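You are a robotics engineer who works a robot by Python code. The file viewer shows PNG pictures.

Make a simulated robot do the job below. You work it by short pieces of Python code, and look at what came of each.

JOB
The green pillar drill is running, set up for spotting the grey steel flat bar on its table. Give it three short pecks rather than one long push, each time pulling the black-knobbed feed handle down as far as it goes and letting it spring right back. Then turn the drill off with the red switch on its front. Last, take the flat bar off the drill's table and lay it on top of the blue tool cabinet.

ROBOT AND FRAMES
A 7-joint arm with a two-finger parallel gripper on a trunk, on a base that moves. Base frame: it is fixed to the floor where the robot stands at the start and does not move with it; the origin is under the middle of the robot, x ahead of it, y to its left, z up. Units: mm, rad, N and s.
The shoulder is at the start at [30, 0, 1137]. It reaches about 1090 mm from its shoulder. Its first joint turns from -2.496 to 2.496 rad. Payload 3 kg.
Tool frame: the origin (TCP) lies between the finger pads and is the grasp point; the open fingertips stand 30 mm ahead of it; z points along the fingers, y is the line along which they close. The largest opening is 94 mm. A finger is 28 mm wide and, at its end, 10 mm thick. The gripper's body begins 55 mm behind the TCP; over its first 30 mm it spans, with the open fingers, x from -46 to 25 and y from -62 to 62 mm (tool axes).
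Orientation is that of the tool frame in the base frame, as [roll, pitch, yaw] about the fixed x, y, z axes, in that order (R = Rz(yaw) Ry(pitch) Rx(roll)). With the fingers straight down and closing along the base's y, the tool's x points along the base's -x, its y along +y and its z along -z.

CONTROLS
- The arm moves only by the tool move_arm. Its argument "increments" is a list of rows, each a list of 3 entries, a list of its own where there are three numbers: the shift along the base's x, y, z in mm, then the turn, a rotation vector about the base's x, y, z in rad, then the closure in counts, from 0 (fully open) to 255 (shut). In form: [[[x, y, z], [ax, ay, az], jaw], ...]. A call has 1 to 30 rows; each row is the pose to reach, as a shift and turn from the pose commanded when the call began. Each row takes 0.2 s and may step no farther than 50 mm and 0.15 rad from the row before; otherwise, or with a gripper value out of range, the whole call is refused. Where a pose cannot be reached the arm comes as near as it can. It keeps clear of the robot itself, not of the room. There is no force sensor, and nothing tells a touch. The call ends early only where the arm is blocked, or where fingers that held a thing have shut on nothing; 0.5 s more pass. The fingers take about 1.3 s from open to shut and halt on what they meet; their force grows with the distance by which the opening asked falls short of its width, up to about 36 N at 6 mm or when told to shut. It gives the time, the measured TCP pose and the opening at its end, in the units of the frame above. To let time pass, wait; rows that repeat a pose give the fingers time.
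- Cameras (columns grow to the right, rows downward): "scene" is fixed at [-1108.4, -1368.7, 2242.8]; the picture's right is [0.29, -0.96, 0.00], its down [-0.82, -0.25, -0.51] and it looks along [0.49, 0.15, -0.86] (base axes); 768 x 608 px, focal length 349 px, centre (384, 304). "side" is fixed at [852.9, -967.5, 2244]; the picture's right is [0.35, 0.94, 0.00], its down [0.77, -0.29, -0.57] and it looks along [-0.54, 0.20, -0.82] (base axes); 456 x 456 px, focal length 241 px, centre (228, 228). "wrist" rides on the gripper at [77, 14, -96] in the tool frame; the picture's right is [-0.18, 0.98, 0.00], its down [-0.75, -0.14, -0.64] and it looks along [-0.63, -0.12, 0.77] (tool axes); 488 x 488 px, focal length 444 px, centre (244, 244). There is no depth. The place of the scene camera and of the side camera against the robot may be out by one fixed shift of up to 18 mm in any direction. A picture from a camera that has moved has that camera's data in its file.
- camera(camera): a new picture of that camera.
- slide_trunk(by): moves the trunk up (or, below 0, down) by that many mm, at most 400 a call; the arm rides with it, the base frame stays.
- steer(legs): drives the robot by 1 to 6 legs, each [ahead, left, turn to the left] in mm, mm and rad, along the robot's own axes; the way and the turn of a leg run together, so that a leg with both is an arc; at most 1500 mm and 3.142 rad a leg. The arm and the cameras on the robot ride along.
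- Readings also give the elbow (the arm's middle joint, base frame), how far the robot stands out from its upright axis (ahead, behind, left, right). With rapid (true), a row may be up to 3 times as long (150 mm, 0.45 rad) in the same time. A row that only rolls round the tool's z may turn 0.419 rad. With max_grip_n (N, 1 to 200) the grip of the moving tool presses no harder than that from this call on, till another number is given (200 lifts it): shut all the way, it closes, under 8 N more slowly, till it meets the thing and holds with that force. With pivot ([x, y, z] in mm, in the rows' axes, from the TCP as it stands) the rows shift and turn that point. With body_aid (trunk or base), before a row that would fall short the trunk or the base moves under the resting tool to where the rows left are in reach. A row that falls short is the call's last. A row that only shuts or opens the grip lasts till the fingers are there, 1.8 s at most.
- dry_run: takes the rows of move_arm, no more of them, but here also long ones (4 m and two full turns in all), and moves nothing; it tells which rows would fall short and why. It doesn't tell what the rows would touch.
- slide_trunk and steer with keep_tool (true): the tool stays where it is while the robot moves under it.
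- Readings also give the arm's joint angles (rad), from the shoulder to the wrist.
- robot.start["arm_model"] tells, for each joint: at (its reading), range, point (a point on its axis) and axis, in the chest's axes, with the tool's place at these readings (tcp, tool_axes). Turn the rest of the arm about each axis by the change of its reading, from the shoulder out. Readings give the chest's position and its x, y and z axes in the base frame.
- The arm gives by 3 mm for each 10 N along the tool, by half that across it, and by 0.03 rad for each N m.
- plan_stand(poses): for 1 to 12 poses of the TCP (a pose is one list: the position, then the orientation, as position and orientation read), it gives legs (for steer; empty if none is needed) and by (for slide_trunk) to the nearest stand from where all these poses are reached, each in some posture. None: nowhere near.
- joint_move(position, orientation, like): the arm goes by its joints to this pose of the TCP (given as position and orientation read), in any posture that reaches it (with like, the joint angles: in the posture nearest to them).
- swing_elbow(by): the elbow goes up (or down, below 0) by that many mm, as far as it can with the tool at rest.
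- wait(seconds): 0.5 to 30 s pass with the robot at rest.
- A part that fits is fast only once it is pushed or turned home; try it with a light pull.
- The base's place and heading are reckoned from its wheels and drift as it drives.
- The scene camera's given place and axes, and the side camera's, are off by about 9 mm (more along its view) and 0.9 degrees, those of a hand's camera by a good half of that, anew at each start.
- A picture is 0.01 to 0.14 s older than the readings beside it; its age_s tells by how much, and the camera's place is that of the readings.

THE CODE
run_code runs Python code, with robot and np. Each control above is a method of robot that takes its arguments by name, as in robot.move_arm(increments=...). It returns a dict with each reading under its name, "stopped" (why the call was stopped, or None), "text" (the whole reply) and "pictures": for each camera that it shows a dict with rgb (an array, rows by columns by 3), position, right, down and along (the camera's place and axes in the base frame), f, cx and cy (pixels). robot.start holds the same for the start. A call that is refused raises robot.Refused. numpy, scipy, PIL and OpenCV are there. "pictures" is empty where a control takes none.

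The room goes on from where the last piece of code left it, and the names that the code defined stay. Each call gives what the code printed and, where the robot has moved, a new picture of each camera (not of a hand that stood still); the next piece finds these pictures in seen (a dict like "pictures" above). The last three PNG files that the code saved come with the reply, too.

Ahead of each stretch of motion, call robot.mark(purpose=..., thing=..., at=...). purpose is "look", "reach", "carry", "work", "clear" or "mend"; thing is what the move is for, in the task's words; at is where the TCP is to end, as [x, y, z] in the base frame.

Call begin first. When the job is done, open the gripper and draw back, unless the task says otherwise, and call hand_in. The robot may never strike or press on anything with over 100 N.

Request:
begin()

```text
The code runs in /workdir/runs/start0.
time_s: 0.0
position: [538.4, -182.0, 1186.8]
orientation: [3.141, -0.003, 3.141]
opening: 94.0
joint angles: [0.461, 0.209, -0.112, 0.354, 0.202, 0.365, -0.424]
elbow: [367.8, -103.7, 1555.9]
trunk travel left (down, up): [-228.0, 162.0]
robot x, y, heading: [0.7, -1.1, 0.003]
stands out: [604.0, 299.0, 250.0, 269.0]
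chest position: [3.4, -1.3, 1219.8]
chest axes: [[1.0, 0.0, -0.0024], [0.0, 1.0, 0.0006], [0.0024, -0.0006, 1.0]]
at 0 s; pictures: scene, wrist, side
```

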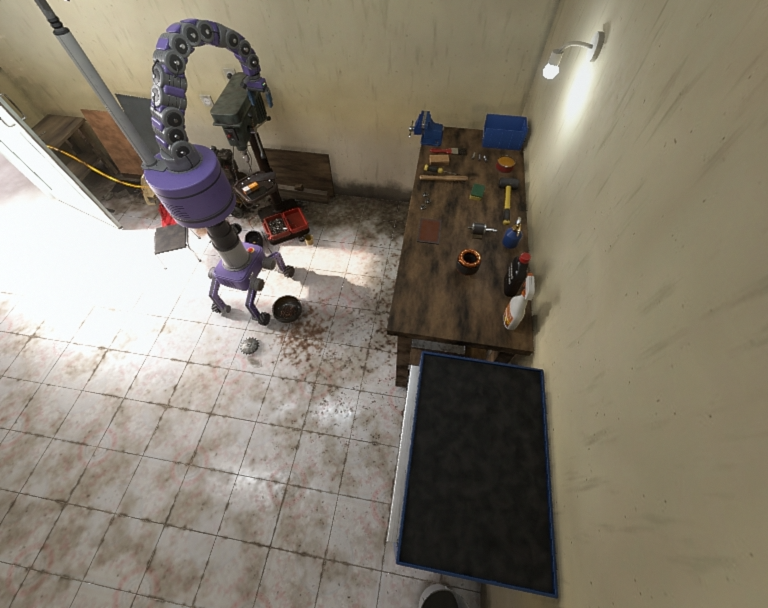

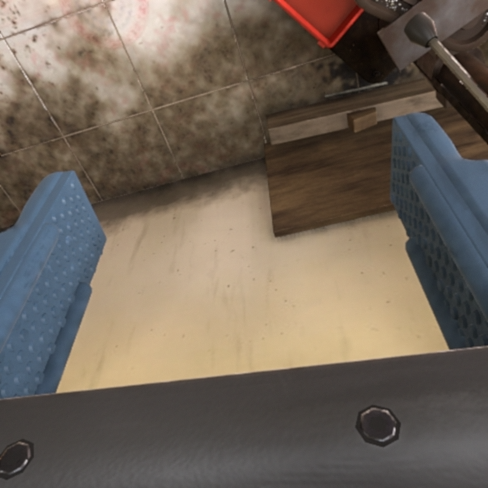

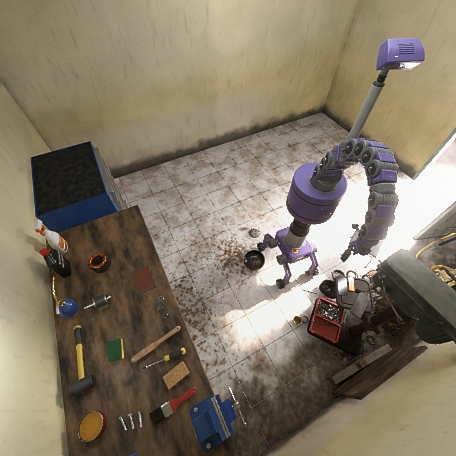

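```python
from PIL import Image
import json
s=robot.start
print(s.keys())
for k,v in s.items():
    if k!='pictures': print(k,v)
for n,p in s['pictures'].items():
    print(n,{k:v for k,v in p.items() if k!='rgb'})
def crop(p,box,sc,name):
    im=Image.fromarray(p['rgb'].astype(np.uint8)).crop(box)
    im=im.resize((im.width*sc,im.height*sc),Image.LANCZOS); im.save(name)
crop(s['pictures']['scene'],(170,50,340,260),6,'a.png')
crop(s['pictures']['side'],(296,210,456,390),6,'b.png')
crop(s['pictures']['wrist'],(288,0,488,160),5,'c.png')
```

```text
dict_keys(['stopped', 'text', 'time_s', 'position', 'orientation', 'opening', 'joint angles', 'elbow', 'trunk travel left (down, up)', 'robot x, y, heading', 'stands out', 'chest position', 'chest axes', 'pictures', 'arm_model'])
stopped None
text time_s: 0.0
position: [538.4, -182.0, 1186.8]
orientation: [3.141, -0.003, 3.141]
opening: 94.0
joint angles: [0.461, 0.209, -0.112, 0.354, 0.202, 0.365, -0.424]
elbow: [367.8, -103.7, 1555.9]
trunk travel left (down, up): [-228.0, 162.0]
robot x, y, heading: [0.7, -1.1, 0.003]
stands out: [604.0, 299.0, 250.0, 269.0]
chest position: [3.4, -1.3, 1219.8]
chest axes: [[1.0, 0.0, -0.0024], [0.0, 1.0, 0.0006], [0.0024, -0.0006, 1.0]]
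time_s 0.0
position [538.4, -182.0, 1186.8]
orientation [3.141, -0.003, 3.141]
opening 94.0
joint angles [0.461, 0.209, -0.112, 0.354, 0.202, 0.365, -0.424]
elbow [367.8, -103.7, 1555.9]
trunk travel left (down, up) [-228.0, 162.0]
robot x, y, heading [0.7, -1.1, 0.003]
stands out [604.0, 299.0, 250.0, 269.0]
chest position [3.4, -1.3, 1219.8]
chest axes [[1.0, 0.0, -0.0024], [0.0, 1.0, 0.0006], [0.0024, -0.0006, 1.0]]
arm_model {'at': [0.46112, 0.20857, -0.11118, 0.35378, 0.20298, 0.36512, -0.42342], 'range': [[-2.46091, 2.46091], [-0.41888, 0.64577], [-0.62832, 0.62832], [-0.29671, 0.64577], [-2.86234, 2.86234], [-0.68068, 0.68068], [-3.00197, 3.00197]], 'point': [[27.3, 0.6, -84.1], [64.2, -17.8, 130.1], [138.6, -46.4, 240.4], [363.4, -104.6, 338.0], [418.8, -129.6, 307.0], [532.4, -180.5, 165.1], [532.6, -180.6, 105.1]], 'axis': [[0.0024, -0.0006, -1.0], [1.3348, 2.6867, 0.0016], [1.4543, -0.7218, -1.1679], [1.2747, 3.7236, -0.7141], [0.8125, -0.3653, -0.4543], [1.2316, 2.7355, 0.0032], [0.0038, -0.0005, -1.0]], 'slides': [False, False, False, False, False, False, False], 'tcp': [533.1, -180.6, -29.9], 'tool_axes': [[-1.0, -0.0004, -0.0037], [-0.0004, 1.0, -0.0005], [0.0038, -0.0005, -1.0]]}
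scene {'position': array([-1108.4, -1368.7,  2242.8]), 'right': array([ 0.2855, -0.9584,  0.    ]), 'down': array([-0.8246, -0.2456, -0.5096]), 'along': array([ 0.4884,  0.1455, -0.8604]), 'f': 349.1, 'cx': 384.0, 'cy': 304.0, 'age_s': 0.101}
wrist {'position': array([ 462.9, -167. , 1284. ]), 'right': array([1.821e-01, 9.833e-01, 1.000e-04]), 'down': array([ 0.7541, -0.1397,  0.6418]), 'along': array([ 0.6311, -0.1168, -0.7669]), 'f': 443.5, 'cx': 244.0, 'cy': 244.0, 'age_s': 0.033}
side {'position': array([ 852.9, -967.5, 2244. ]), 'right': array([0.3519, 0.9361, 0.    ]), 'down': array([ 0.767 , -0.2883, -0.5732]), 'along': array([-0.5365,  0.2017, -0.8194]), 'f': 241.4, 'cx': 228.0, 'cy': 228.0, 'age_s': 0.082}
at 0 s; pictures: a.png, b.png, c.png
```

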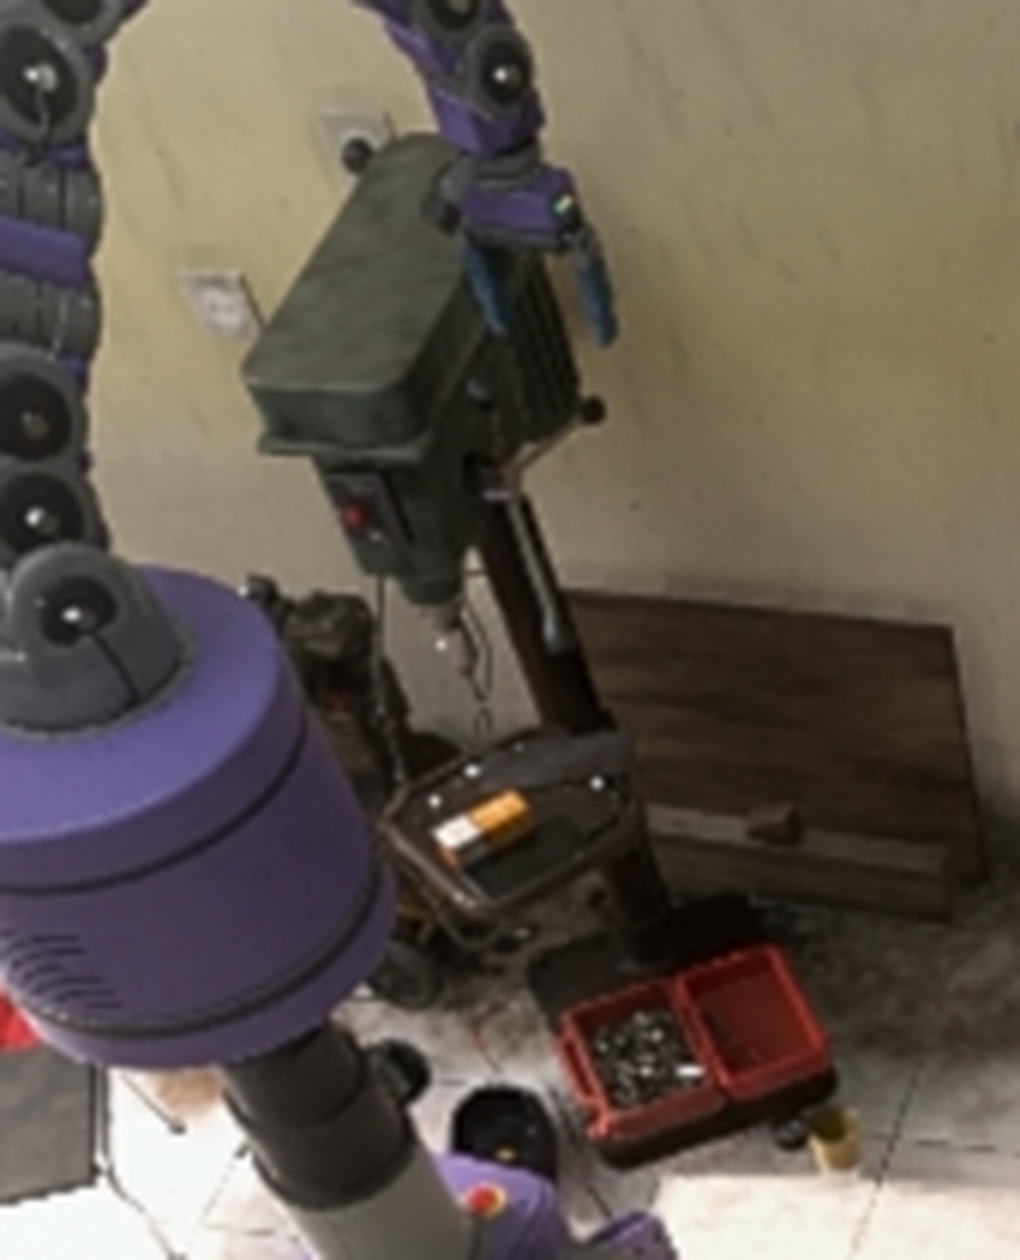

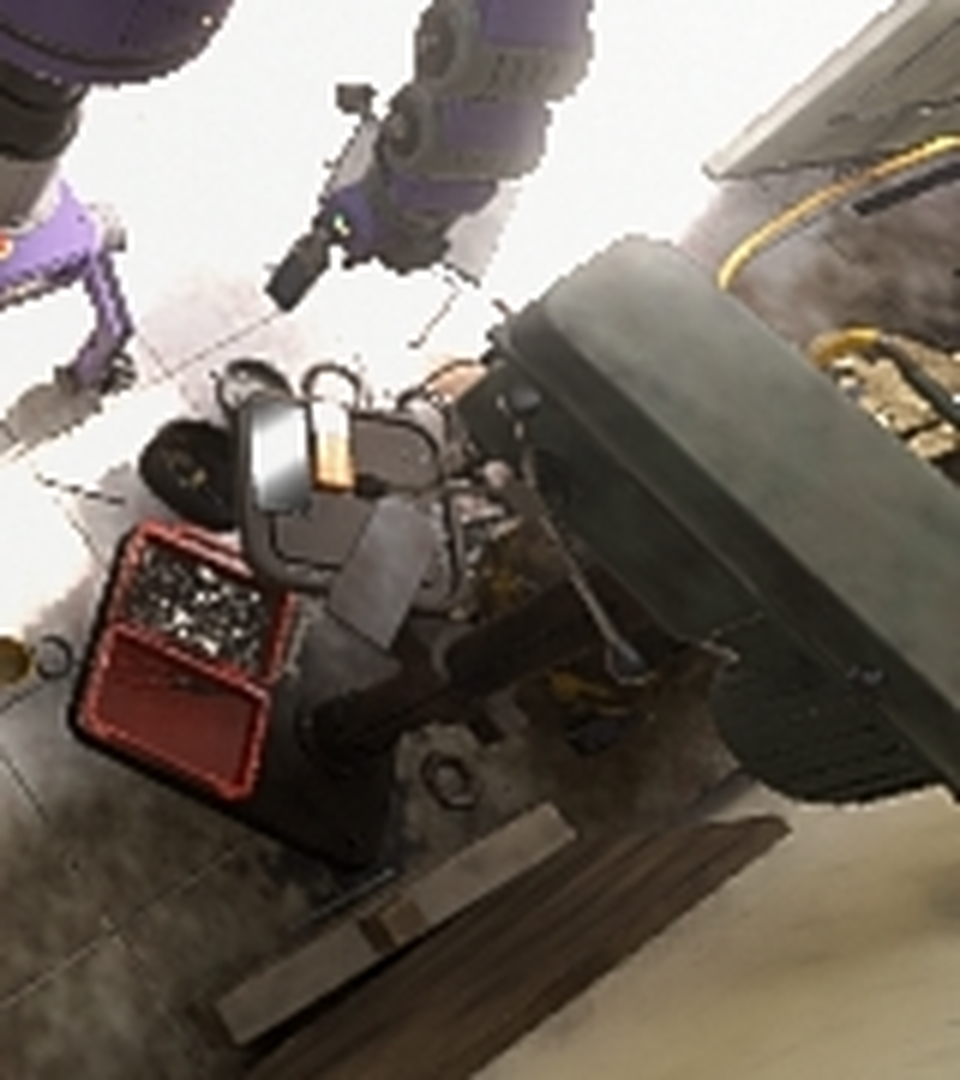

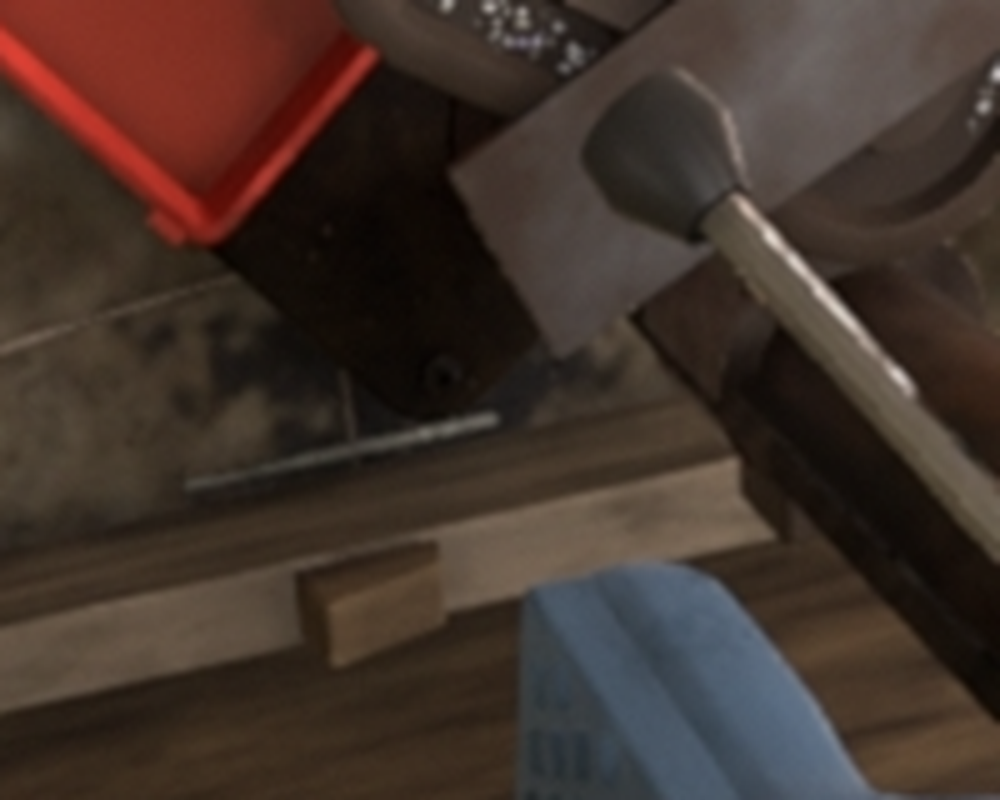

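```python
from scipy.spatial.transform import Rotation as Rot
import cv2
P0=s['pictures']
def ray(p,u,v):
    d=np.array(p['along'])+np.array(p['right'])*(u-p['cx'])/p['f']+np.array(p['down'])*(v-p['cy'])/p['f']
    return np.array(p['position'],float),d/np.linalg.norm(d)
def tri(*obs):
    A=np.zeros((3,3));b=np.zeros(3);rs=[]
    for p,u,v in obs:
        o,d=ray(p,u,v);M=np.eye(3)-np.outer(d,d);A+=M;b+=M@o;rs.append((o,d))
    x=np.linalg.solve(A,b)
    return x.round(1),[round(float(np.linalg.norm(np.cross(x-o,d))),1) for o,d in rs]
def proj(p,X):
    d=np.array(X,float)-p['position'];z=d@p['along']
    return np.stack([p['cx']+p['f']*(d@p['right'])/z,p['cy']+p['f']*(d@p['down'])/z],-1)
def onz(p,u,v,z):
    o,d=ray(p,u,v);return (o+d*(z-o[2])/d[2]).round(1)
sc=lambda x,y:(P0['scene'],170+x/6,50+y/6)
sd=lambda x,y:(P0['side'],296+x/6,210+y/6)
wr=lambda x,y:(P0['wrist'],288+x/5,y/5)
print('finger',tri(sc(606,343),sd(280,302)))
print('knob down', tri(sc(557,635),wr(660,150)))
for nm,a in [('up',sc(480,392)),('back',sc(592,410)),('down',sc(557,635))]:
    for nm2,b in [('A',sd(523,402)),('B',sd(627,663))]:
        print(nm,nm2,tri(a,b))
print('hub',tri(sc(500,480),sd(530,480)))
print('bar corner',tri(wr(450,172),sd(328,608)),tri(wr(555,358),sd(385,650)))
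print('redbox corner',tri(wr(205,240),sd(243,797),sc(770,948)))
crop(P0['scene'],(205,95,285,205),11,'a.png')
crop(P0['side'],(325,255,425,335),11,'b.png')
```

```text
finger (array([ 530.2, -233.8, 1154.2]), [4.4, 4.4])
knob down (array([642.2,  11.6, 717.1]), [1.0, 1.0])
up A (array([649. ,  14.5, 999.4]), [6.9, 6.9])
up B (array([855.2, 124.9, 829.3]), [47.4, 47.4])
back A (array([ 661.9,  -62.5, 1020.1]), [54.5, 54.5])
back B (array([866. ,  43.8, 848.9]), [7.6, 7.6])
down A (array([627.3,  75.7, 784. ]), [93.3, 93.3])
down B (array([872.4, 229.4, 537.2]), [42.1, 42.1])
hub (array([696. ,  66.4, 866.9]), [9.4, 9.4])
bar corner (array([696. ,   7.2, 527.8]), [0.2, 0.2]) (array([759.7,  40. , 529.5]), [2.0, 2.0])
redbox corner (array([833.3, -14.8,  83. ]), [9.6, 9.9, 8.8])
at 0 s; pictures: a.png, b.png
```

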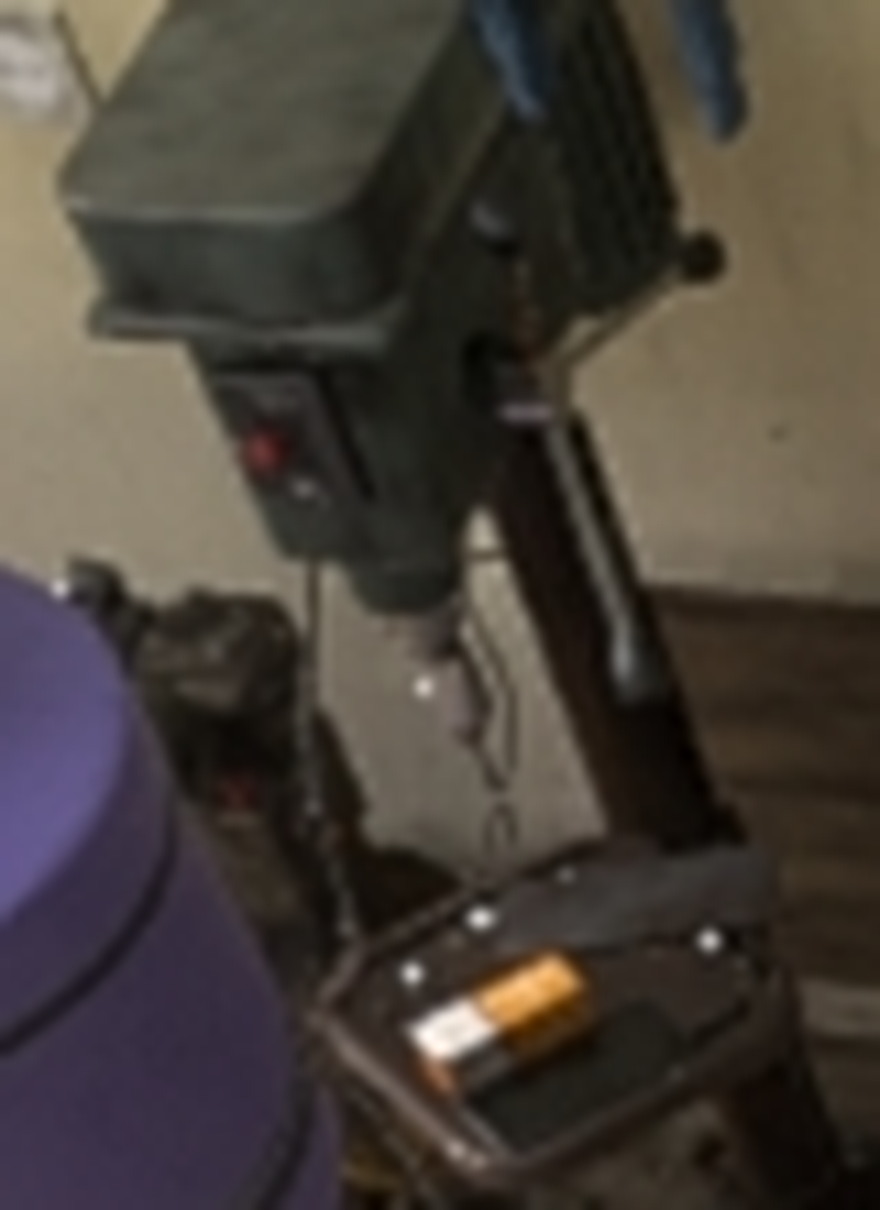

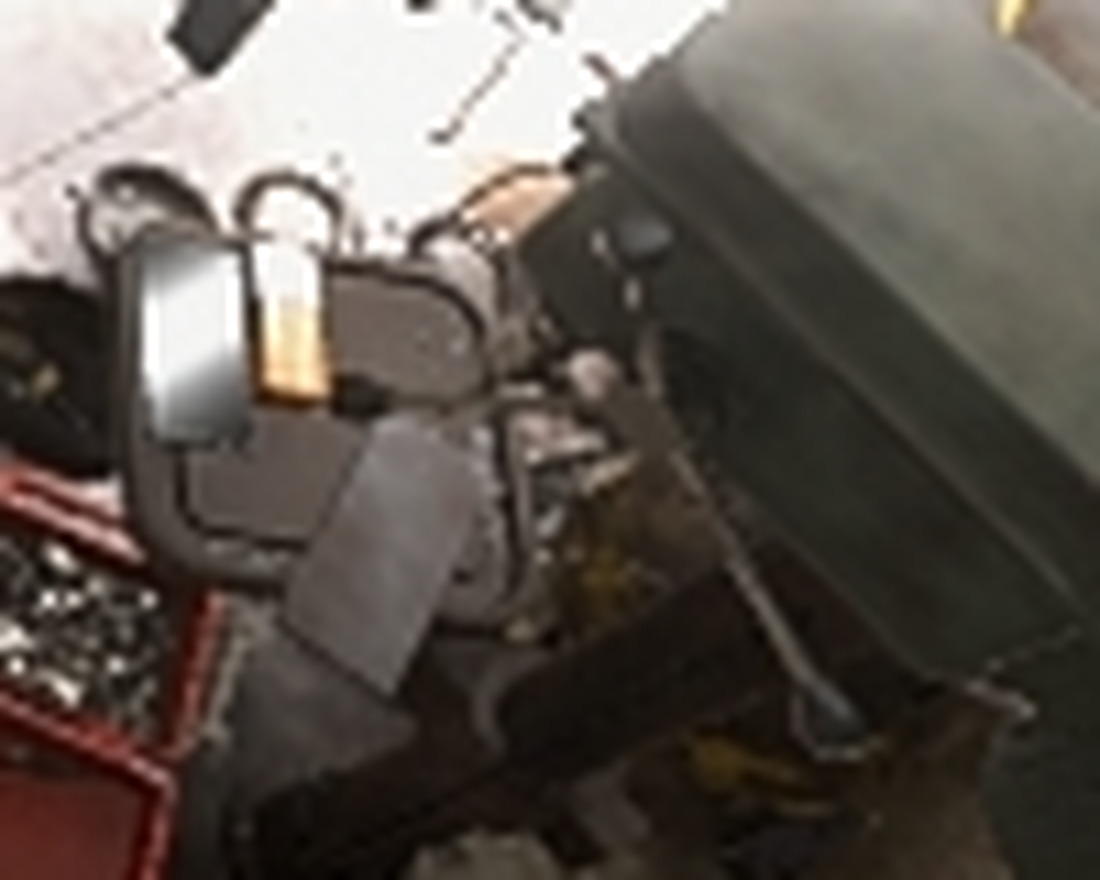

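```python
sc2=lambda x,y:(P0['scene'],205+x/11,95+y/11)
sd2=lambda x,y:(P0['side'],325+x/11,255+y/11)
print('cover top FR',tri(sc2(340,215),sd2(675,65)))
print('cover top FL',tri(sc2(62,195),sd(630,235)))
print('lip FR',tri(sc2(385,345),sd2(612,130)))
print('pack far',tri(sc2(570,968),sd2(295,395)))
print('pack near',tri(sc2(420,1050),sd2(285,245)))
print('phone',tri(sc2(575,1075),sd2(195,340)))
print('bar c',tri(sc2(775,915),sd2(278,618),wr(450,172)),tri(sc2(772,848),sd2(390,697),wr(555,358)))
for q in [(385,415),(440,420),(488,480)]: print('bar',onz(*sd2(*q),528))
for q in [(490,925),(520,945),(640,850)]: print('bar sc',onz(*sc2(*q),528))
for q in [(125,240),(130,540),(200,590),(520,620),(480,290)]: print('table',onz(*sd2(*q),520))
o,d=ray(*sc2(262,450))
for x in (520,540,560,580): print('switch',o+d*(x-o[0])/d[0])
o,d=ray(*sc2(470,740))
for x in (600,620,640,660): print('chuck',o+d*(x-o[0])/d[0])
S=P0['scene'];D=P0['side']
print('cab',tri((S,421,352),(D,112,193)),tri((S,544,370),(D,35,215)),tri((S,397,563),(D,92,141)),tri((S,557,597),(D,31,157)))
crop(S,(370,320,590,608),4,'a.png')
crop(D,(10,120,150,260),7,'b.png')
crop(S,(140,200,420,400),4,'c.png')
```

```text
cover top FR (array([ 585.1,   64.6, 1035.2]), [10.4, 10.4])
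cover top FL (array([ 552.2,  205.9, 1035.7]), [2.7, 2.7])
lip FR (array([587.5,  70.5, 959.2]), [11.9, 11.9])
pack far (array([578.1,  98.6, 525.4]), [8.7, 8.7])
pack near (array([485.9, 161.6, 520. ]), [9.6, 9.6])
phone (array([516.9,  76.2, 494.7]), [10.3, 10.3])
bar c (array([697.4,  14.4, 496.9]), [8.5, 9.4, 7.6]) (array([764.6,  50.9, 493.9]), [10.8, 10.7, 9.8])
bar [608.8 154.5 528. ]
bar [624.5 186.5 528. ]
bar [668.6 189.4 528. ]
bar sc [594.8 155.  528. ]
bar sc [583. 127. 528.]
bar sc [690.2  93.9 528. ]
table [441.1  71.4 520. ]
table [618.3 -49.  520. ]
table [661.2 -26.  520. ]
table [749.  153.7 520. ]
table [557.8 277.7 520. ]
switch [520.         112.11076046 922.47116587]
switch [540.         130.29807021 906.25489427]
switch [560.         148.48537997 890.03862266]
switch [580.         166.67268973 873.82235105]
chuck [600.         117.90599809 674.12786484]
chuck [620.         135.30948671 655.76363942]
chuck [640.         152.71297534 637.399414  ]
chuck [660.         170.11646396 619.03518859]
cab (array([ -557.7, -1339.7,   970.9]), [15.4, 15.4]) (array([ -505.9, -1809.6,   997.3]), [1.9, 1.9]) (array([-1224.8, -1432.9,   984.1]), [9.5, 9.5]) (array([-1169.1, -1888.5,   990.1]), [1.0, 1.0])
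at 0 s; pictures: a.png, b.png, c.png
```

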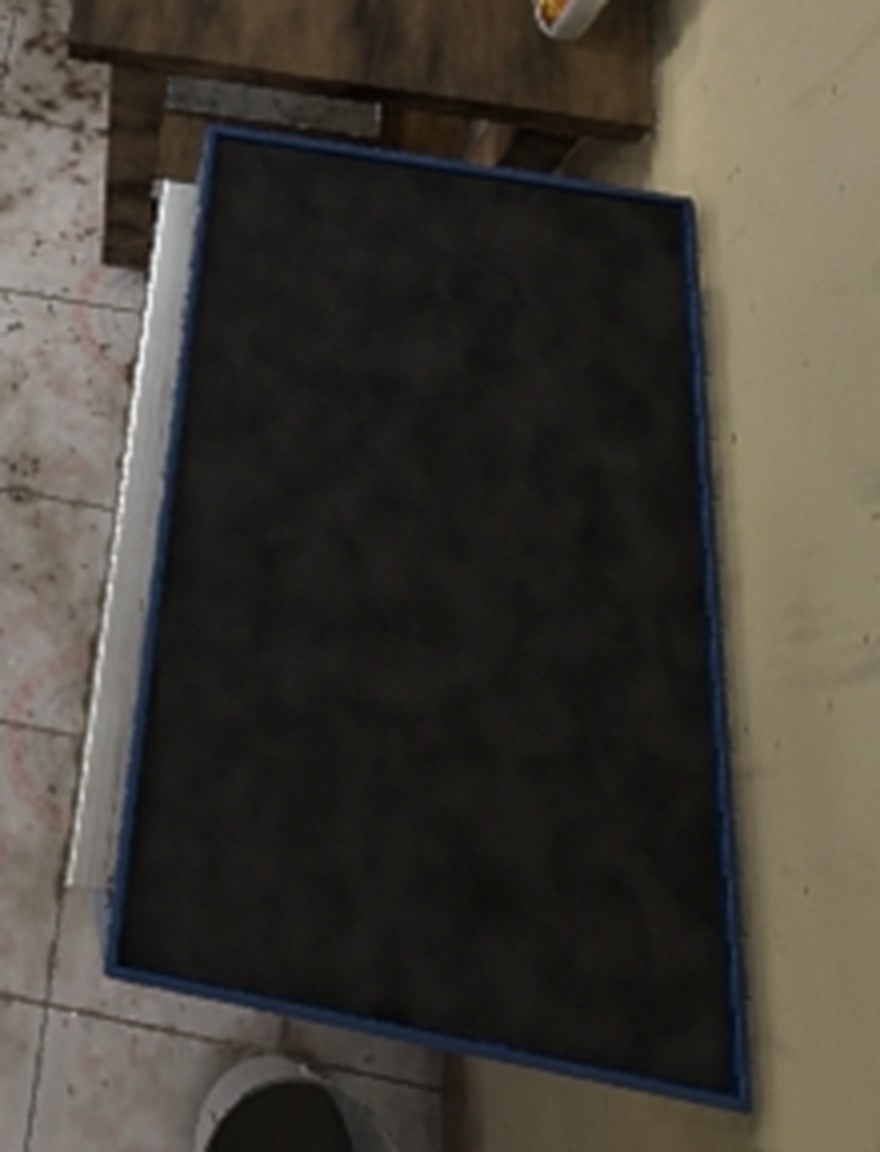

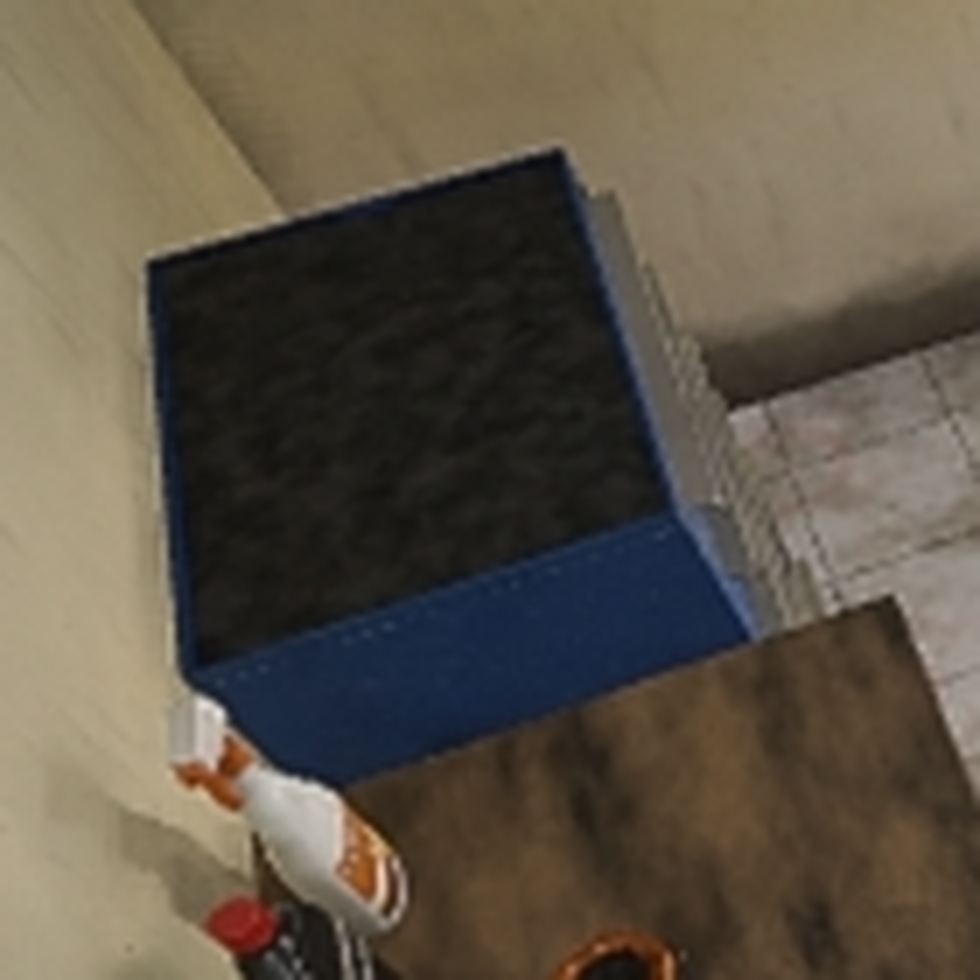

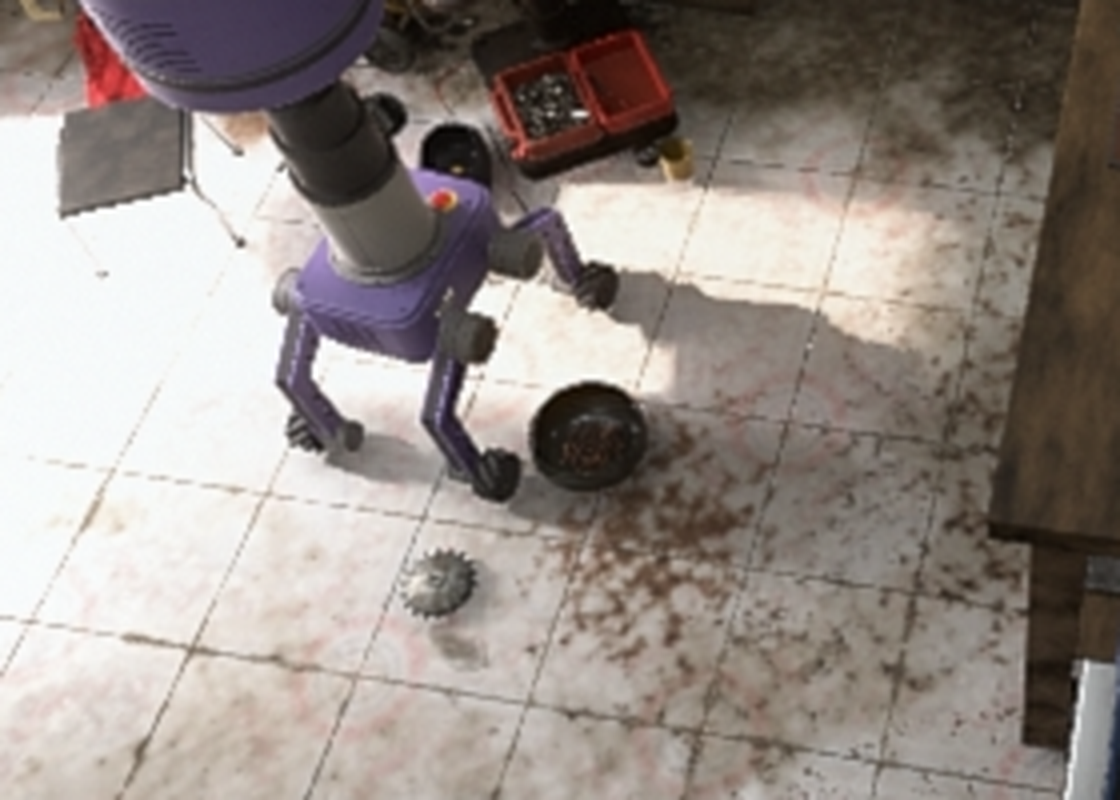

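```python
from scipy.spatial.transform import Slerp
def Rm(o): return Rot.from_euler('xyz',o).as_matrix()
def eul(R): return Rot.from_matrix(R).as_euler('xyz')
def frame(z,x):
    z=np.array(z,float);z/=np.linalg.norm(z);x=np.array(x,float);x=x-z*(x@z);x/=np.linalg.norm(x)
    return np.stack([x,np.cross(z,x),z],1)
cmd={'p':np.array(s['position'],float),'R':Rm(s['orientation']),'j':0}
def rows_of(poses):
    return [[[float(v) for v in (np.array(p)-cmd['p'])],[float(v) for v in Rot.from_matrix(R@cmd['R'].T).as_rotvec()],int(round(j))] for p,R,j in poses]
def line(A,B,step=35,astep=0.12,ease=True,n=None):
    (p0,R0,j0),(p1,R1,j1)=A,B
    p0=np.array(p0,float);p1=np.array(p1,float)
    rv=Rot.from_matrix(R1@R0.T).as_rotvec()
    if n is None: n=max(1,int(np.ceil(max(np.linalg.norm(p1-p0)/step,np.linalg.norm(rv)/astep)*(1.2 if ease else 1))))
    out=[]
    for i in range(1,n+1):
        t=i/n
        if ease: t=0.6*t+0.4*(3*t*t-2*t**3)
        out.append((p0+(p1-p0)*t,Rot.from_rotvec(rv*t).as_matrix()@R0,j0+(j1-j0)*t))
    return out
cur=lambda:(cmd['p'].copy(),cmd['R'].copy(),cmd['j'])
def wcam(p,R):
    R0=Rm(s['orientation']);w=P0['wrist'];T=R@R0.T
    return dict(position=np.array(p)+T@(w['position']-np.array(s['position'])),right=T@w['right'],down=T@w['down'],along=T@w['along'],f=w['f'],cx=244,cy=244)
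ya=np.radians(8);a=np.array([np.cos(ya),np.sin(ya),0]);h=np.array([-np.sin(ya),np.cos(ya),0]);Z=np.array([0,0,1.])
C=np.array([719,23.4,855]);RAD=160
rdir=lambda th:-np.sin(np.radians(th))*a+np.cos(np.radians(th))*Z
def kp(th,back=0,j=0): return (C+RAD*rdir(th)-back*h,frame(h,rdir(th)),j)
pts={'up':(649,14.5,999),'back':(866,44,849),'down':(642,12,717),'hub':(712,60,860),'bit':(630,140,600),'bar':(690,90,528),'sw':(560,140,890)}
path=line(cur(),kp(27,110))
for p,R,j in path:
    w=wcam(p,R);print(p.round(),{k:tuple(proj(w,v).round().astype(int).tolist()) for k,v in pts.items()})
r=robot.dry_run(increments=rows_of([kp(27,110),kp(27)]+[kp(t) for t in range(40,181,10)]))
print(r['text'])
```

```text
[ 543. -179. 1180.] {'up': (532, 147), 'back': (459, 246), 'down': (400, 40), 'hub': (491, 134), 'bit': (467, -12), 'bar': (411, 31), 'sw': (646, -58)}
[ 548. -175. 1172.] {'up': (518, 146), 'back': (452, 252), 'down': (378, 52), 'hub': (476, 138), 'bit': (440, 0), 'bar': (389, 45), 'sw': (611, -58)}
[ 554. -171. 1162.] {'up': (504, 145), 'back': (446, 260), 'down': (355, 67), 'hub': (459, 144), 'bit': (411, 15), 'bar': (365, 61), 'sw': (573, -56)}
[ 561. -166. 1152.] {'up': (488, 143), 'back': (440, 269), 'down': (332, 83), 'hub': (442, 150), 'bit': (382, 32), 'bar': (341, 80), 'sw': (534, -51)}
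[ 568. -161. 1141.] {'up': (472, 142), 'back': (434, 279), 'down': (309, 102), 'hub': (425, 158), 'bit': (354, 50), 'bar': (318, 100), 'sw': (494, -45)}
[ 576. -156. 1129.] {'up': (456, 141), 'back': (430, 289), 'down': (287, 122), 'hub': (408, 166), 'bit': (327, 71), 'bar': (295, 123), 'sw': (455, -37)}
[ 584. -150. 1117.] {'up': (439, 139), 'back': (428, 299), 'down': (266, 143), 'hub': (392, 175), 'bit': (301, 93), 'bar': (275, 146), 'sw': (416, -27)}
[ 592. -145. 1105.] {'up': (423, 137), 'back': (427, 309), 'down': (247, 166), 'hub': (377, 185), 'bit': (277, 116), 'bar': (256, 172), 'sw': (379, -16)}
[ 600. -139. 1092.] {'up': (406, 134), 'back': (427, 319), 'down': (229, 189), 'hub': (362, 195), 'bit': (255, 141), 'bar': (239, 198), 'sw': (344, -3)}
[ 609. -133. 1080.] {'up': (388, 130), 'back': (429, 329), 'down': (213, 214), 'hub': (349, 206), 'bit': (236, 166), 'bar': (224, 225), 'sw': (311, 11)}
[ 617. -127. 1067.] {'up': (371, 126), 'back': (432, 337), 'down': (199, 239), 'hub': (337, 216), 'bit': (218, 191), 'bar': (212, 253), 'sw': (280, 26)}
[ 625. -122. 1055.] {'up': (353, 120), 'back': (436, 343), 'down': (186, 264), 'hub': (327, 225), 'bit': (203, 217), 'bar': (201, 281), 'sw': (251, 42)}
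[ 632. -117. 1043.] {'up': (334, 114), 'back': (441, 348), 'down': (175, 289), 'hub': (317, 235), 'bit': (190, 242), 'bar': (193, 309), 'sw': (224, 57)}
[ 640. -112. 1032.] {'up': (316, 108), 'back': (446, 352), 'down': (166, 313), 'hub': (308, 243), 'bit': (179, 267), 'bar': (187, 336), 'sw': (200, 72)}
[ 646. -107. 1022.] {'up': (297, 101), 'back': (451, 354), 'down': (159, 337), 'hub': (300, 251), 'bit': (170, 291), 'bar': (183, 363), 'sw': (178, 87)}
[ 652. -103. 1013.] {'up': (279, 95), 'back': (456, 354), 'down': (153, 359), 'hub': (292, 258), 'bit': (163, 314), 'bar': (180, 388), 'sw': (158, 101)}
[ 658.  -99. 1005.] {'up': (262, 89), 'back': (460, 353), 'down': (148, 379), 'hub': (286, 263), 'bit': (157, 335), 'bar': (178, 411), 'sw': (141, 113)}
[662. -96. 998.] {'up': (247, 83), 'back': (464, 352), 'down': (144, 397), 'hub': (281, 268), 'bit': (153, 353), 'bar': (178, 431), 'sw': (126, 125)}
would fall short: row 1, 2, 3, 4, 5, 6, 7, 8, 9, 10, 11, 12, 13, 14, 15, 16, 17 (row 1: joint 6 at its end (1 is at the shoulder); short by 121.0 mm and 0.908 rad; no clear posture reaches the last pose from here; it does with the base 300.0 mm ahead and 0.0 to the left and the trunk moved by -150.0; with body_aid the robot looks for a place from which the rows are in reach)
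at 2 s; pictures: scene, wrist, side
```

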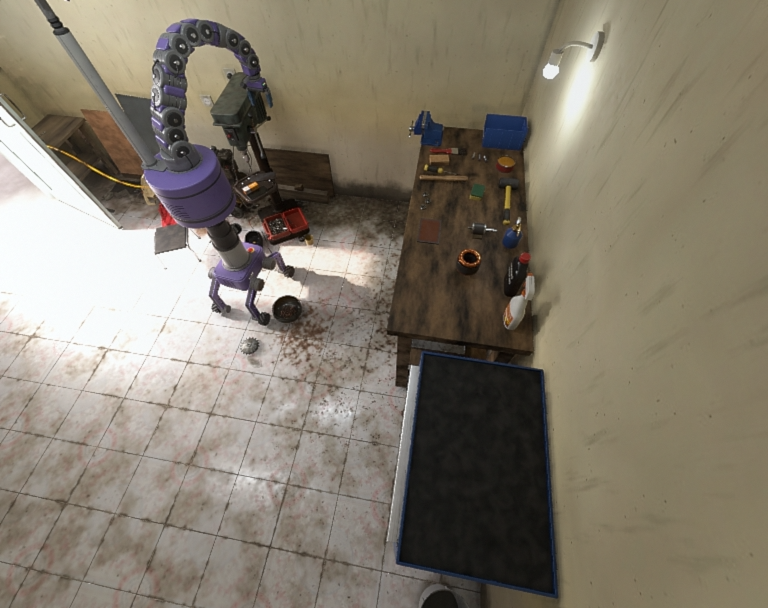

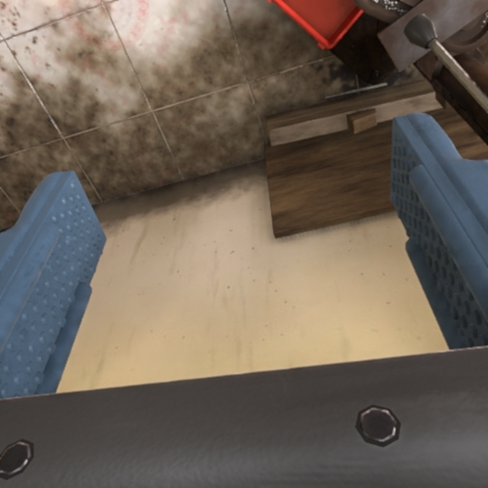

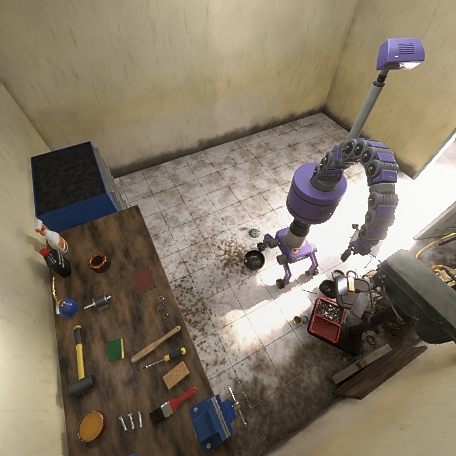

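```python
from scipy.optimize import least_squares
AM=s['arm_model'];LIM=np.array(AM['range'])
def rx(t):c,s_=np.cos(t),np.sin(t);return np.array([[1,0,0],[0,c,-s_],[0,s_,c]])
def ry(t):c,s_=np.cos(t),np.sin(t);return np.array([[c,0,s_],[0,1,0],[-s_,0,c]])
def rz(t):c,s_=np.cos(t),np.sin(t);return np.array([[c,-s_,0],[s_,c,0],[0,0,1]])
L=68.2
def fk(q,sh=np.array([30.9,-0.7,1135.8]),hd=0.,allp=False):
    p=np.array(sh,float);R=rz(hd-q[0]);ps=[p.copy()]
    p=p+R[:,2]*85.2;ps.append(p)
    for f,t,n in((ry,q[1],3),(rx,q[2],2),(ry,q[3],4)):
        for i in range(n): R=R@f(t);p=p+R[:,2]*L;ps.append(p)
    R=R@rz(q[4]);p=p+R[:,2]*60.5;ps.append(p)
    for l in (L,L,60): R=R@ry(q[5]);p=p+R[:,2]*l;ps.append(p)
    R=R@rz(q[6]);p=p+R[:,2]*135;ps.append(p)
    return (p,R,np.array(ps)) if allp else (p,R)
q0=np.array(AM['at']);p,R,ps=fk(q0,allp=True);print(p,R.round(3));print((ps-np.array(s['chest position'])).round())
def ik(p,R,qi,sh=np.array([30.9,-0.7,1135.8]),hd=0.,w=3):
    G=np.array([1,3,2,4,1,3,1.])
    def f(q):
        pp,RR=fk(q,sh,hd);return np.r_[pp-p,200*Rot.from_matrix(RR@R.T).as_rotvec(),w*G*(q-qi)]
    r=least_squares(f,np.clip(qi,LIM[:,0]+1e-3,LIM[:,1]-1e-3),bounds=(LIM[:,0],LIM[:,1]))
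    return r.x,np.linalg.norm(r.fun[:6])
q=q0
for p,R,j in line(cur(),kp(27,110))+[kp(27)]+[kp(t) for t in range(40,181,20)]:
    q,e=ik(p,R,q);print(p.round(),q.round(2),round(e,1))
```

```text
[ 536.77389576 -181.94850534 1189.32198381] [[-1.    -0.     0.002]
 [-0.     1.    -0.   ]
 [-0.002 -0.    -1.   ]]
[[  28.    1.  -84.]
 [  28.    1.    1.]
 [  40.   -6.   68.]
 [  65.  -18.  130.]
 [ 101.  -36.  186.]
 [ 140.  -47.  240.]
 [ 181.  -51.  294.]
 [ 237.  -63.  331.]
 [ 301.  -82.  346.]
 [ 365. -105.  338.]
 [ 420. -130.  306.]
 [ 469. -152.  279.]
 [ 511. -171.  228.]
 [ 533. -181.  165.]
 [ 533. -181.  105.]
 [ 533. -181.  -30.]]
[ 543. -179. 1180.] [ 0.47  0.23 -0.1   0.33  0.21  0.39 -0.4 ] 0.0
[ 548. -175. 1172.] [ 0.47  0.25 -0.09  0.31  0.22  0.42 -0.37] 0.0
[ 554. -171. 1162.] [ 0.47  0.27 -0.08  0.28  0.24  0.45 -0.34] 0.0
[ 561. -166. 1152.] [ 0.47  0.3  -0.07  0.25  0.26  0.49 -0.3 ] 0.0
[ 568. -161. 1141.] [ 0.47  0.33 -0.05  0.22  0.29  0.53 -0.26] 0.0
[ 576. -156. 1129.] [ 0.47  0.37 -0.03  0.19  0.32  0.57 -0.21] 0.0
[ 584. -150. 1117.] [ 0.47  0.4  -0.02  0.15  0.37  0.61 -0.15] 0.0
[ 592. -145. 1105.] [ 0.46  0.44  0.    0.1   0.44  0.65 -0.07] 0.1
[ 600. -139. 1092.] [ 0.57  0.48 -0.06  0.06  0.56  0.68  0.04] 3.1
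[ 609. -133. 1080.] [ 0.61  0.5  -0.07  0.05  0.65  0.68  0.12] 12.2
[ 617. -127. 1067.] [ 0.64  0.53 -0.08  0.04  0.74  0.68  0.2 ] 20.2
[ 625. -122. 1055.] [ 0.66  0.55 -0.08  0.03  0.82  0.68  0.28] 27.0
[ 632. -117. 1043.] [ 0.68  0.58 -0.08  0.02  0.9   0.68  0.36] 32.7
[ 640. -112. 1032.] [ 0.68  0.6  -0.08  0.    0.98  0.68  0.43] 37.3
[ 646. -107. 1022.] [ 0.68  0.63 -0.07 -0.01  1.06  0.68  0.51] 41.0
[ 652. -103. 1013.] [ 0.66  0.65 -0.05 -0.02  1.13  0.68  0.56] 43.8
[ 658.  -99. 1005.] [ 0.59  0.65 -0.01 -0.    1.19  0.68  0.56] 46.9
[662. -96. 998.] [0.54 0.65 0.03 0.01 1.24 0.68 0.56] 50.2
[647.  13. 998.] [0.35 0.65 0.06 0.03 1.29 0.68 0.51] 16.2
[617.   9. 978.] [0.4  0.65 0.03 0.06 1.22 0.68 0.19] 9.0
[582.   4. 935.] [ 0.4   0.65  0.06  0.09  1.14  0.67 -0.33] 10.9
[563.   1. 883.] [ 0.41  0.65  0.05  0.12  1.07  0.63 -0.81] 28.1
[563.   1. 827.] [ 0.41  0.65  0.05  0.15  1.05  0.58 -1.24] 55.9
[582.   4. 775.] [ 0.39  0.65  0.05  0.16  1.06  0.52 -1.63] 88.9
[617.   9. 732.] [ 0.35  0.65  0.04  0.16  1.11  0.47 -1.98] 122.5
[665.  16. 705.] [ 0.31  0.65  0.04  0.16  1.17  0.43 -2.29] 153.2
[719.  23. 695.] [ 0.26  0.65  0.04  0.15  1.24  0.4  -2.59] 178.1
at 2 s; pictures: none, as the robot has not moved
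```

```python
def marg(q): return np.min(np.minimum(q-LIM[:,0],LIM[:,1]-q)*np.array([1,3,2,4,1,3,1.]))
qs=np.array([0.3,0.3,0,0.3,0.2,0.1,0])
for dz in (-150,-220):
  sh=np.array([30.9,-0.7,1135.8+dz])
  for yaw in (98,80,65,50):
    zt=np.array([np.cos(np.radians(yaw)),np.sin(np.radians(yaw)),0]);q=qs.copy();q[4]=1.3;q[5]=.4
    print('dz',dz,'yaw',yaw)
    for th,b in ((27,100),(27,0),(60,0),(90,0),(120,0),(150,0)):
        R=frame(zt,rdir(th)) if yaw==98 else frame(zt,-a)
        q,e=ik(C+RAD*rdir(th)-b*zt,R,q,sh);print('  ',th,b,q.round(2),round(e,1))
sh=np.array([30.9,-0.7,1135.8-220])
bd=np.array([-0.47,0.88,0]);bd/=np.linalg.norm(bd)
for tilt in (0,20,35,50):
    zt=bd*np.sin(np.radians(tilt))-Z*np.cos(np.radians(tilt))
    for sg in (1,-1):
        q,e=ik(np.array([695,85,545]),frame(zt,sg*bd),np.array([0,.5,0,.2,.3,.2,sg*1.5]),sh,w=.5);print(tilt,sg,q.round(2),round(e,1))
```

```text
dz -150 yaw 98
   27 100 [ 0.81  0.61 -0.17 -0.01  1.35  0.68  0.86] 28.1
   27 0 [ 0.8   0.61 -0.25  0.    1.34  0.66  0.84] 0.0
   60 0 [ 1.15  0.65 -0.44  0.04  1.15  0.63  0.13] 0.1
   90 0 [ 1.01  0.65 -0.33  0.08  1.09  0.62 -0.63] 0.1
   120 0 [ 0.4   0.65  0.05  0.1   1.13  0.66 -1.39] 15.4
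   150 0 [ 0.36  0.65  0.05  0.1   1.16  0.58 -1.92] 64.3
dz -150 yaw 80
   27 100 [ 0.59  0.47  0.02  0.21  1.26  0.64 -0.74] 0.1
   27 0 [ 0.45  0.44  0.    0.27  1.36  0.59 -0.84] 0.0
   60 0 [ 0.52  0.45  0.    0.32  1.26  0.58 -1.09] 0.0
   90 0 [ 0.54  0.52  0.    0.29  1.23  0.57 -1.17] 0.0
   120 0 [ 0.5   0.61  0.01  0.2   1.27  0.58 -1.08] 0.1
   150 0 [ 0.38  0.65  0.05  0.15  1.35  0.55 -0.99] 33.0
dz -150 yaw 65
   27 100 [ 0.52  0.4   0.12  0.35  1.25  0.55 -1.04] 0.1
   27 0 [ 0.34  0.39  0.12  0.36  1.41  0.52 -1.07] 0.0
   60 0 [ 0.42  0.42  0.13  0.4   1.33  0.52 -1.3 ] 0.0
   90 0 [ 0.43  0.49  0.13  0.38  1.32  0.53 -1.4 ] 0.0
   120 0 [ 0.39  0.57  0.11  0.3   1.41  0.55 -1.33] 0.0
   150 0 [ 0.38  0.65  0.06  0.19  1.55  0.53 -1.14] 9.9
dz -150 yaw 50
   27 100 [ 0.5   0.35  0.22  0.46  1.34  0.47 -1.33] 0.1
   27 0 [ 0.27  0.36  0.22  0.44  1.55  0.45 -1.32] 0.0
   60 0 [ 0.37  0.4   0.24  0.48  1.45  0.47 -1.55] 0.0
   90 0 [ 0.36  0.47  0.24  0.45  1.44  0.5  -1.63] 0.0
   120 0 [ 0.29  0.55  0.2   0.37  1.58  0.54 -1.57] 0.0
   150 0 [ 0.23  0.63  0.14  0.27  1.78  0.54 -1.36] 0.1
dz -220 yaw 98
   27 100 [ 0.87  0.58 -0.21 -0.02  1.44  0.68  0.99] 25.6
   27 0 [ 0.89  0.58 -0.31 -0.    1.42  0.65  0.97] 0.0
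   60 0 [ 1.27  0.64 -0.53  0.01  1.2   0.63  0.31] 0.1
   90 0 [ 1.24  0.65 -0.48  0.06  1.11  0.62 -0.44] 0.0
   120 0 [ 0.82  0.65 -0.22  0.07  1.12  0.64 -1.17] 0.2
   150 0 [ 0.36  0.65  0.05  0.07  1.21  0.64 -1.79] 34.9
dz -220 yaw 80
   27 100 [ 0.57  0.42  0.04  0.23  1.27  0.64 -0.67] 0.1
   27 0 [ 0.43  0.39  0.02  0.28  1.35  0.59 -0.77] 0.0
   60 0 [ 0.5   0.4   0.02  0.35  1.25  0.58 -1.03] 0.0
   90 0 [ 0.52  0.45  0.02  0.34  1.22  0.58 -1.15] 0.0
   120 0 [ 0.49  0.54  0.02  0.26  1.25  0.58 -1.11] 0.0
   150 0 [ 0.42  0.64  0.03  0.12  1.36  0.6  -0.85] 0.1
dz -220 yaw 65
   27 100 [ 0.51  0.35  0.14  0.37  1.23  0.55 -0.94] 0.1
   27 0 [ 0.33  0.34  0.14  0.38  1.38  0.51 -0.97] 0.0
   60 0 [ 0.42  0.36  0.15  0.43  1.29  0.51 -1.22] 0.0
   90 0 [ 0.43  0.42  0.16  0.42  1.27  0.51 -1.35] 0.0
   120 0 [ 0.38  0.5   0.14  0.35  1.35  0.53 -1.34] 0.0
   150 0 [ 0.33  0.59  0.1   0.24  1.5   0.55 -1.16] 0.1
dz -220 yaw 50
   27 100 [ 0.52  0.29  0.21  0.48  1.34  0.46 -1.23] 0.1
   27 0 [ 0.29  0.3   0.21  0.46  1.54  0.43 -1.22] 0.0
   60 0 [ 0.4   0.33  0.23  0.51  1.45  0.45 -1.47] 0.0
   90 0 [ 0.41  0.4   0.24  0.49  1.42  0.47 -1.61] 0.0
   120 0 [ 0.32  0.48  0.22  0.42  1.51  0.51 -1.58] 0.0
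   150 0 [ 0.23  0.55  0.17  0.33  1.7   0.53 -1.41] 0.0
0 1 [-0.13  0.65 -0.    0.03 -0.    0.36  1.21] 2.1
0 -1 [-0.13  0.65 -0.    0.03 -0.    0.36 -1.93] 2.1
20 1 [-0.03  0.65  0.01  0.03  0.33  0.39  0.95] 26.1
20 -1 [-0.03  0.65  0.01  0.03  0.33  0.39 -2.19] 26.1
35 1 [0.03 0.65 0.02 0.04 0.52 0.41 0.83] 50.4
35 -1 [ 0.03  0.65  0.02  0.04  0.52  0.41 -2.31] 50.4
50 1 [0.08 0.65 0.03 0.05 0.68 0.44 0.74] 78.2
50 -1 [ 0.08  0.65  0.03  0.05  0.68  0.44 -2.4 ] 78.2
at 2 s; pictures: none, as the robot has not moved
```

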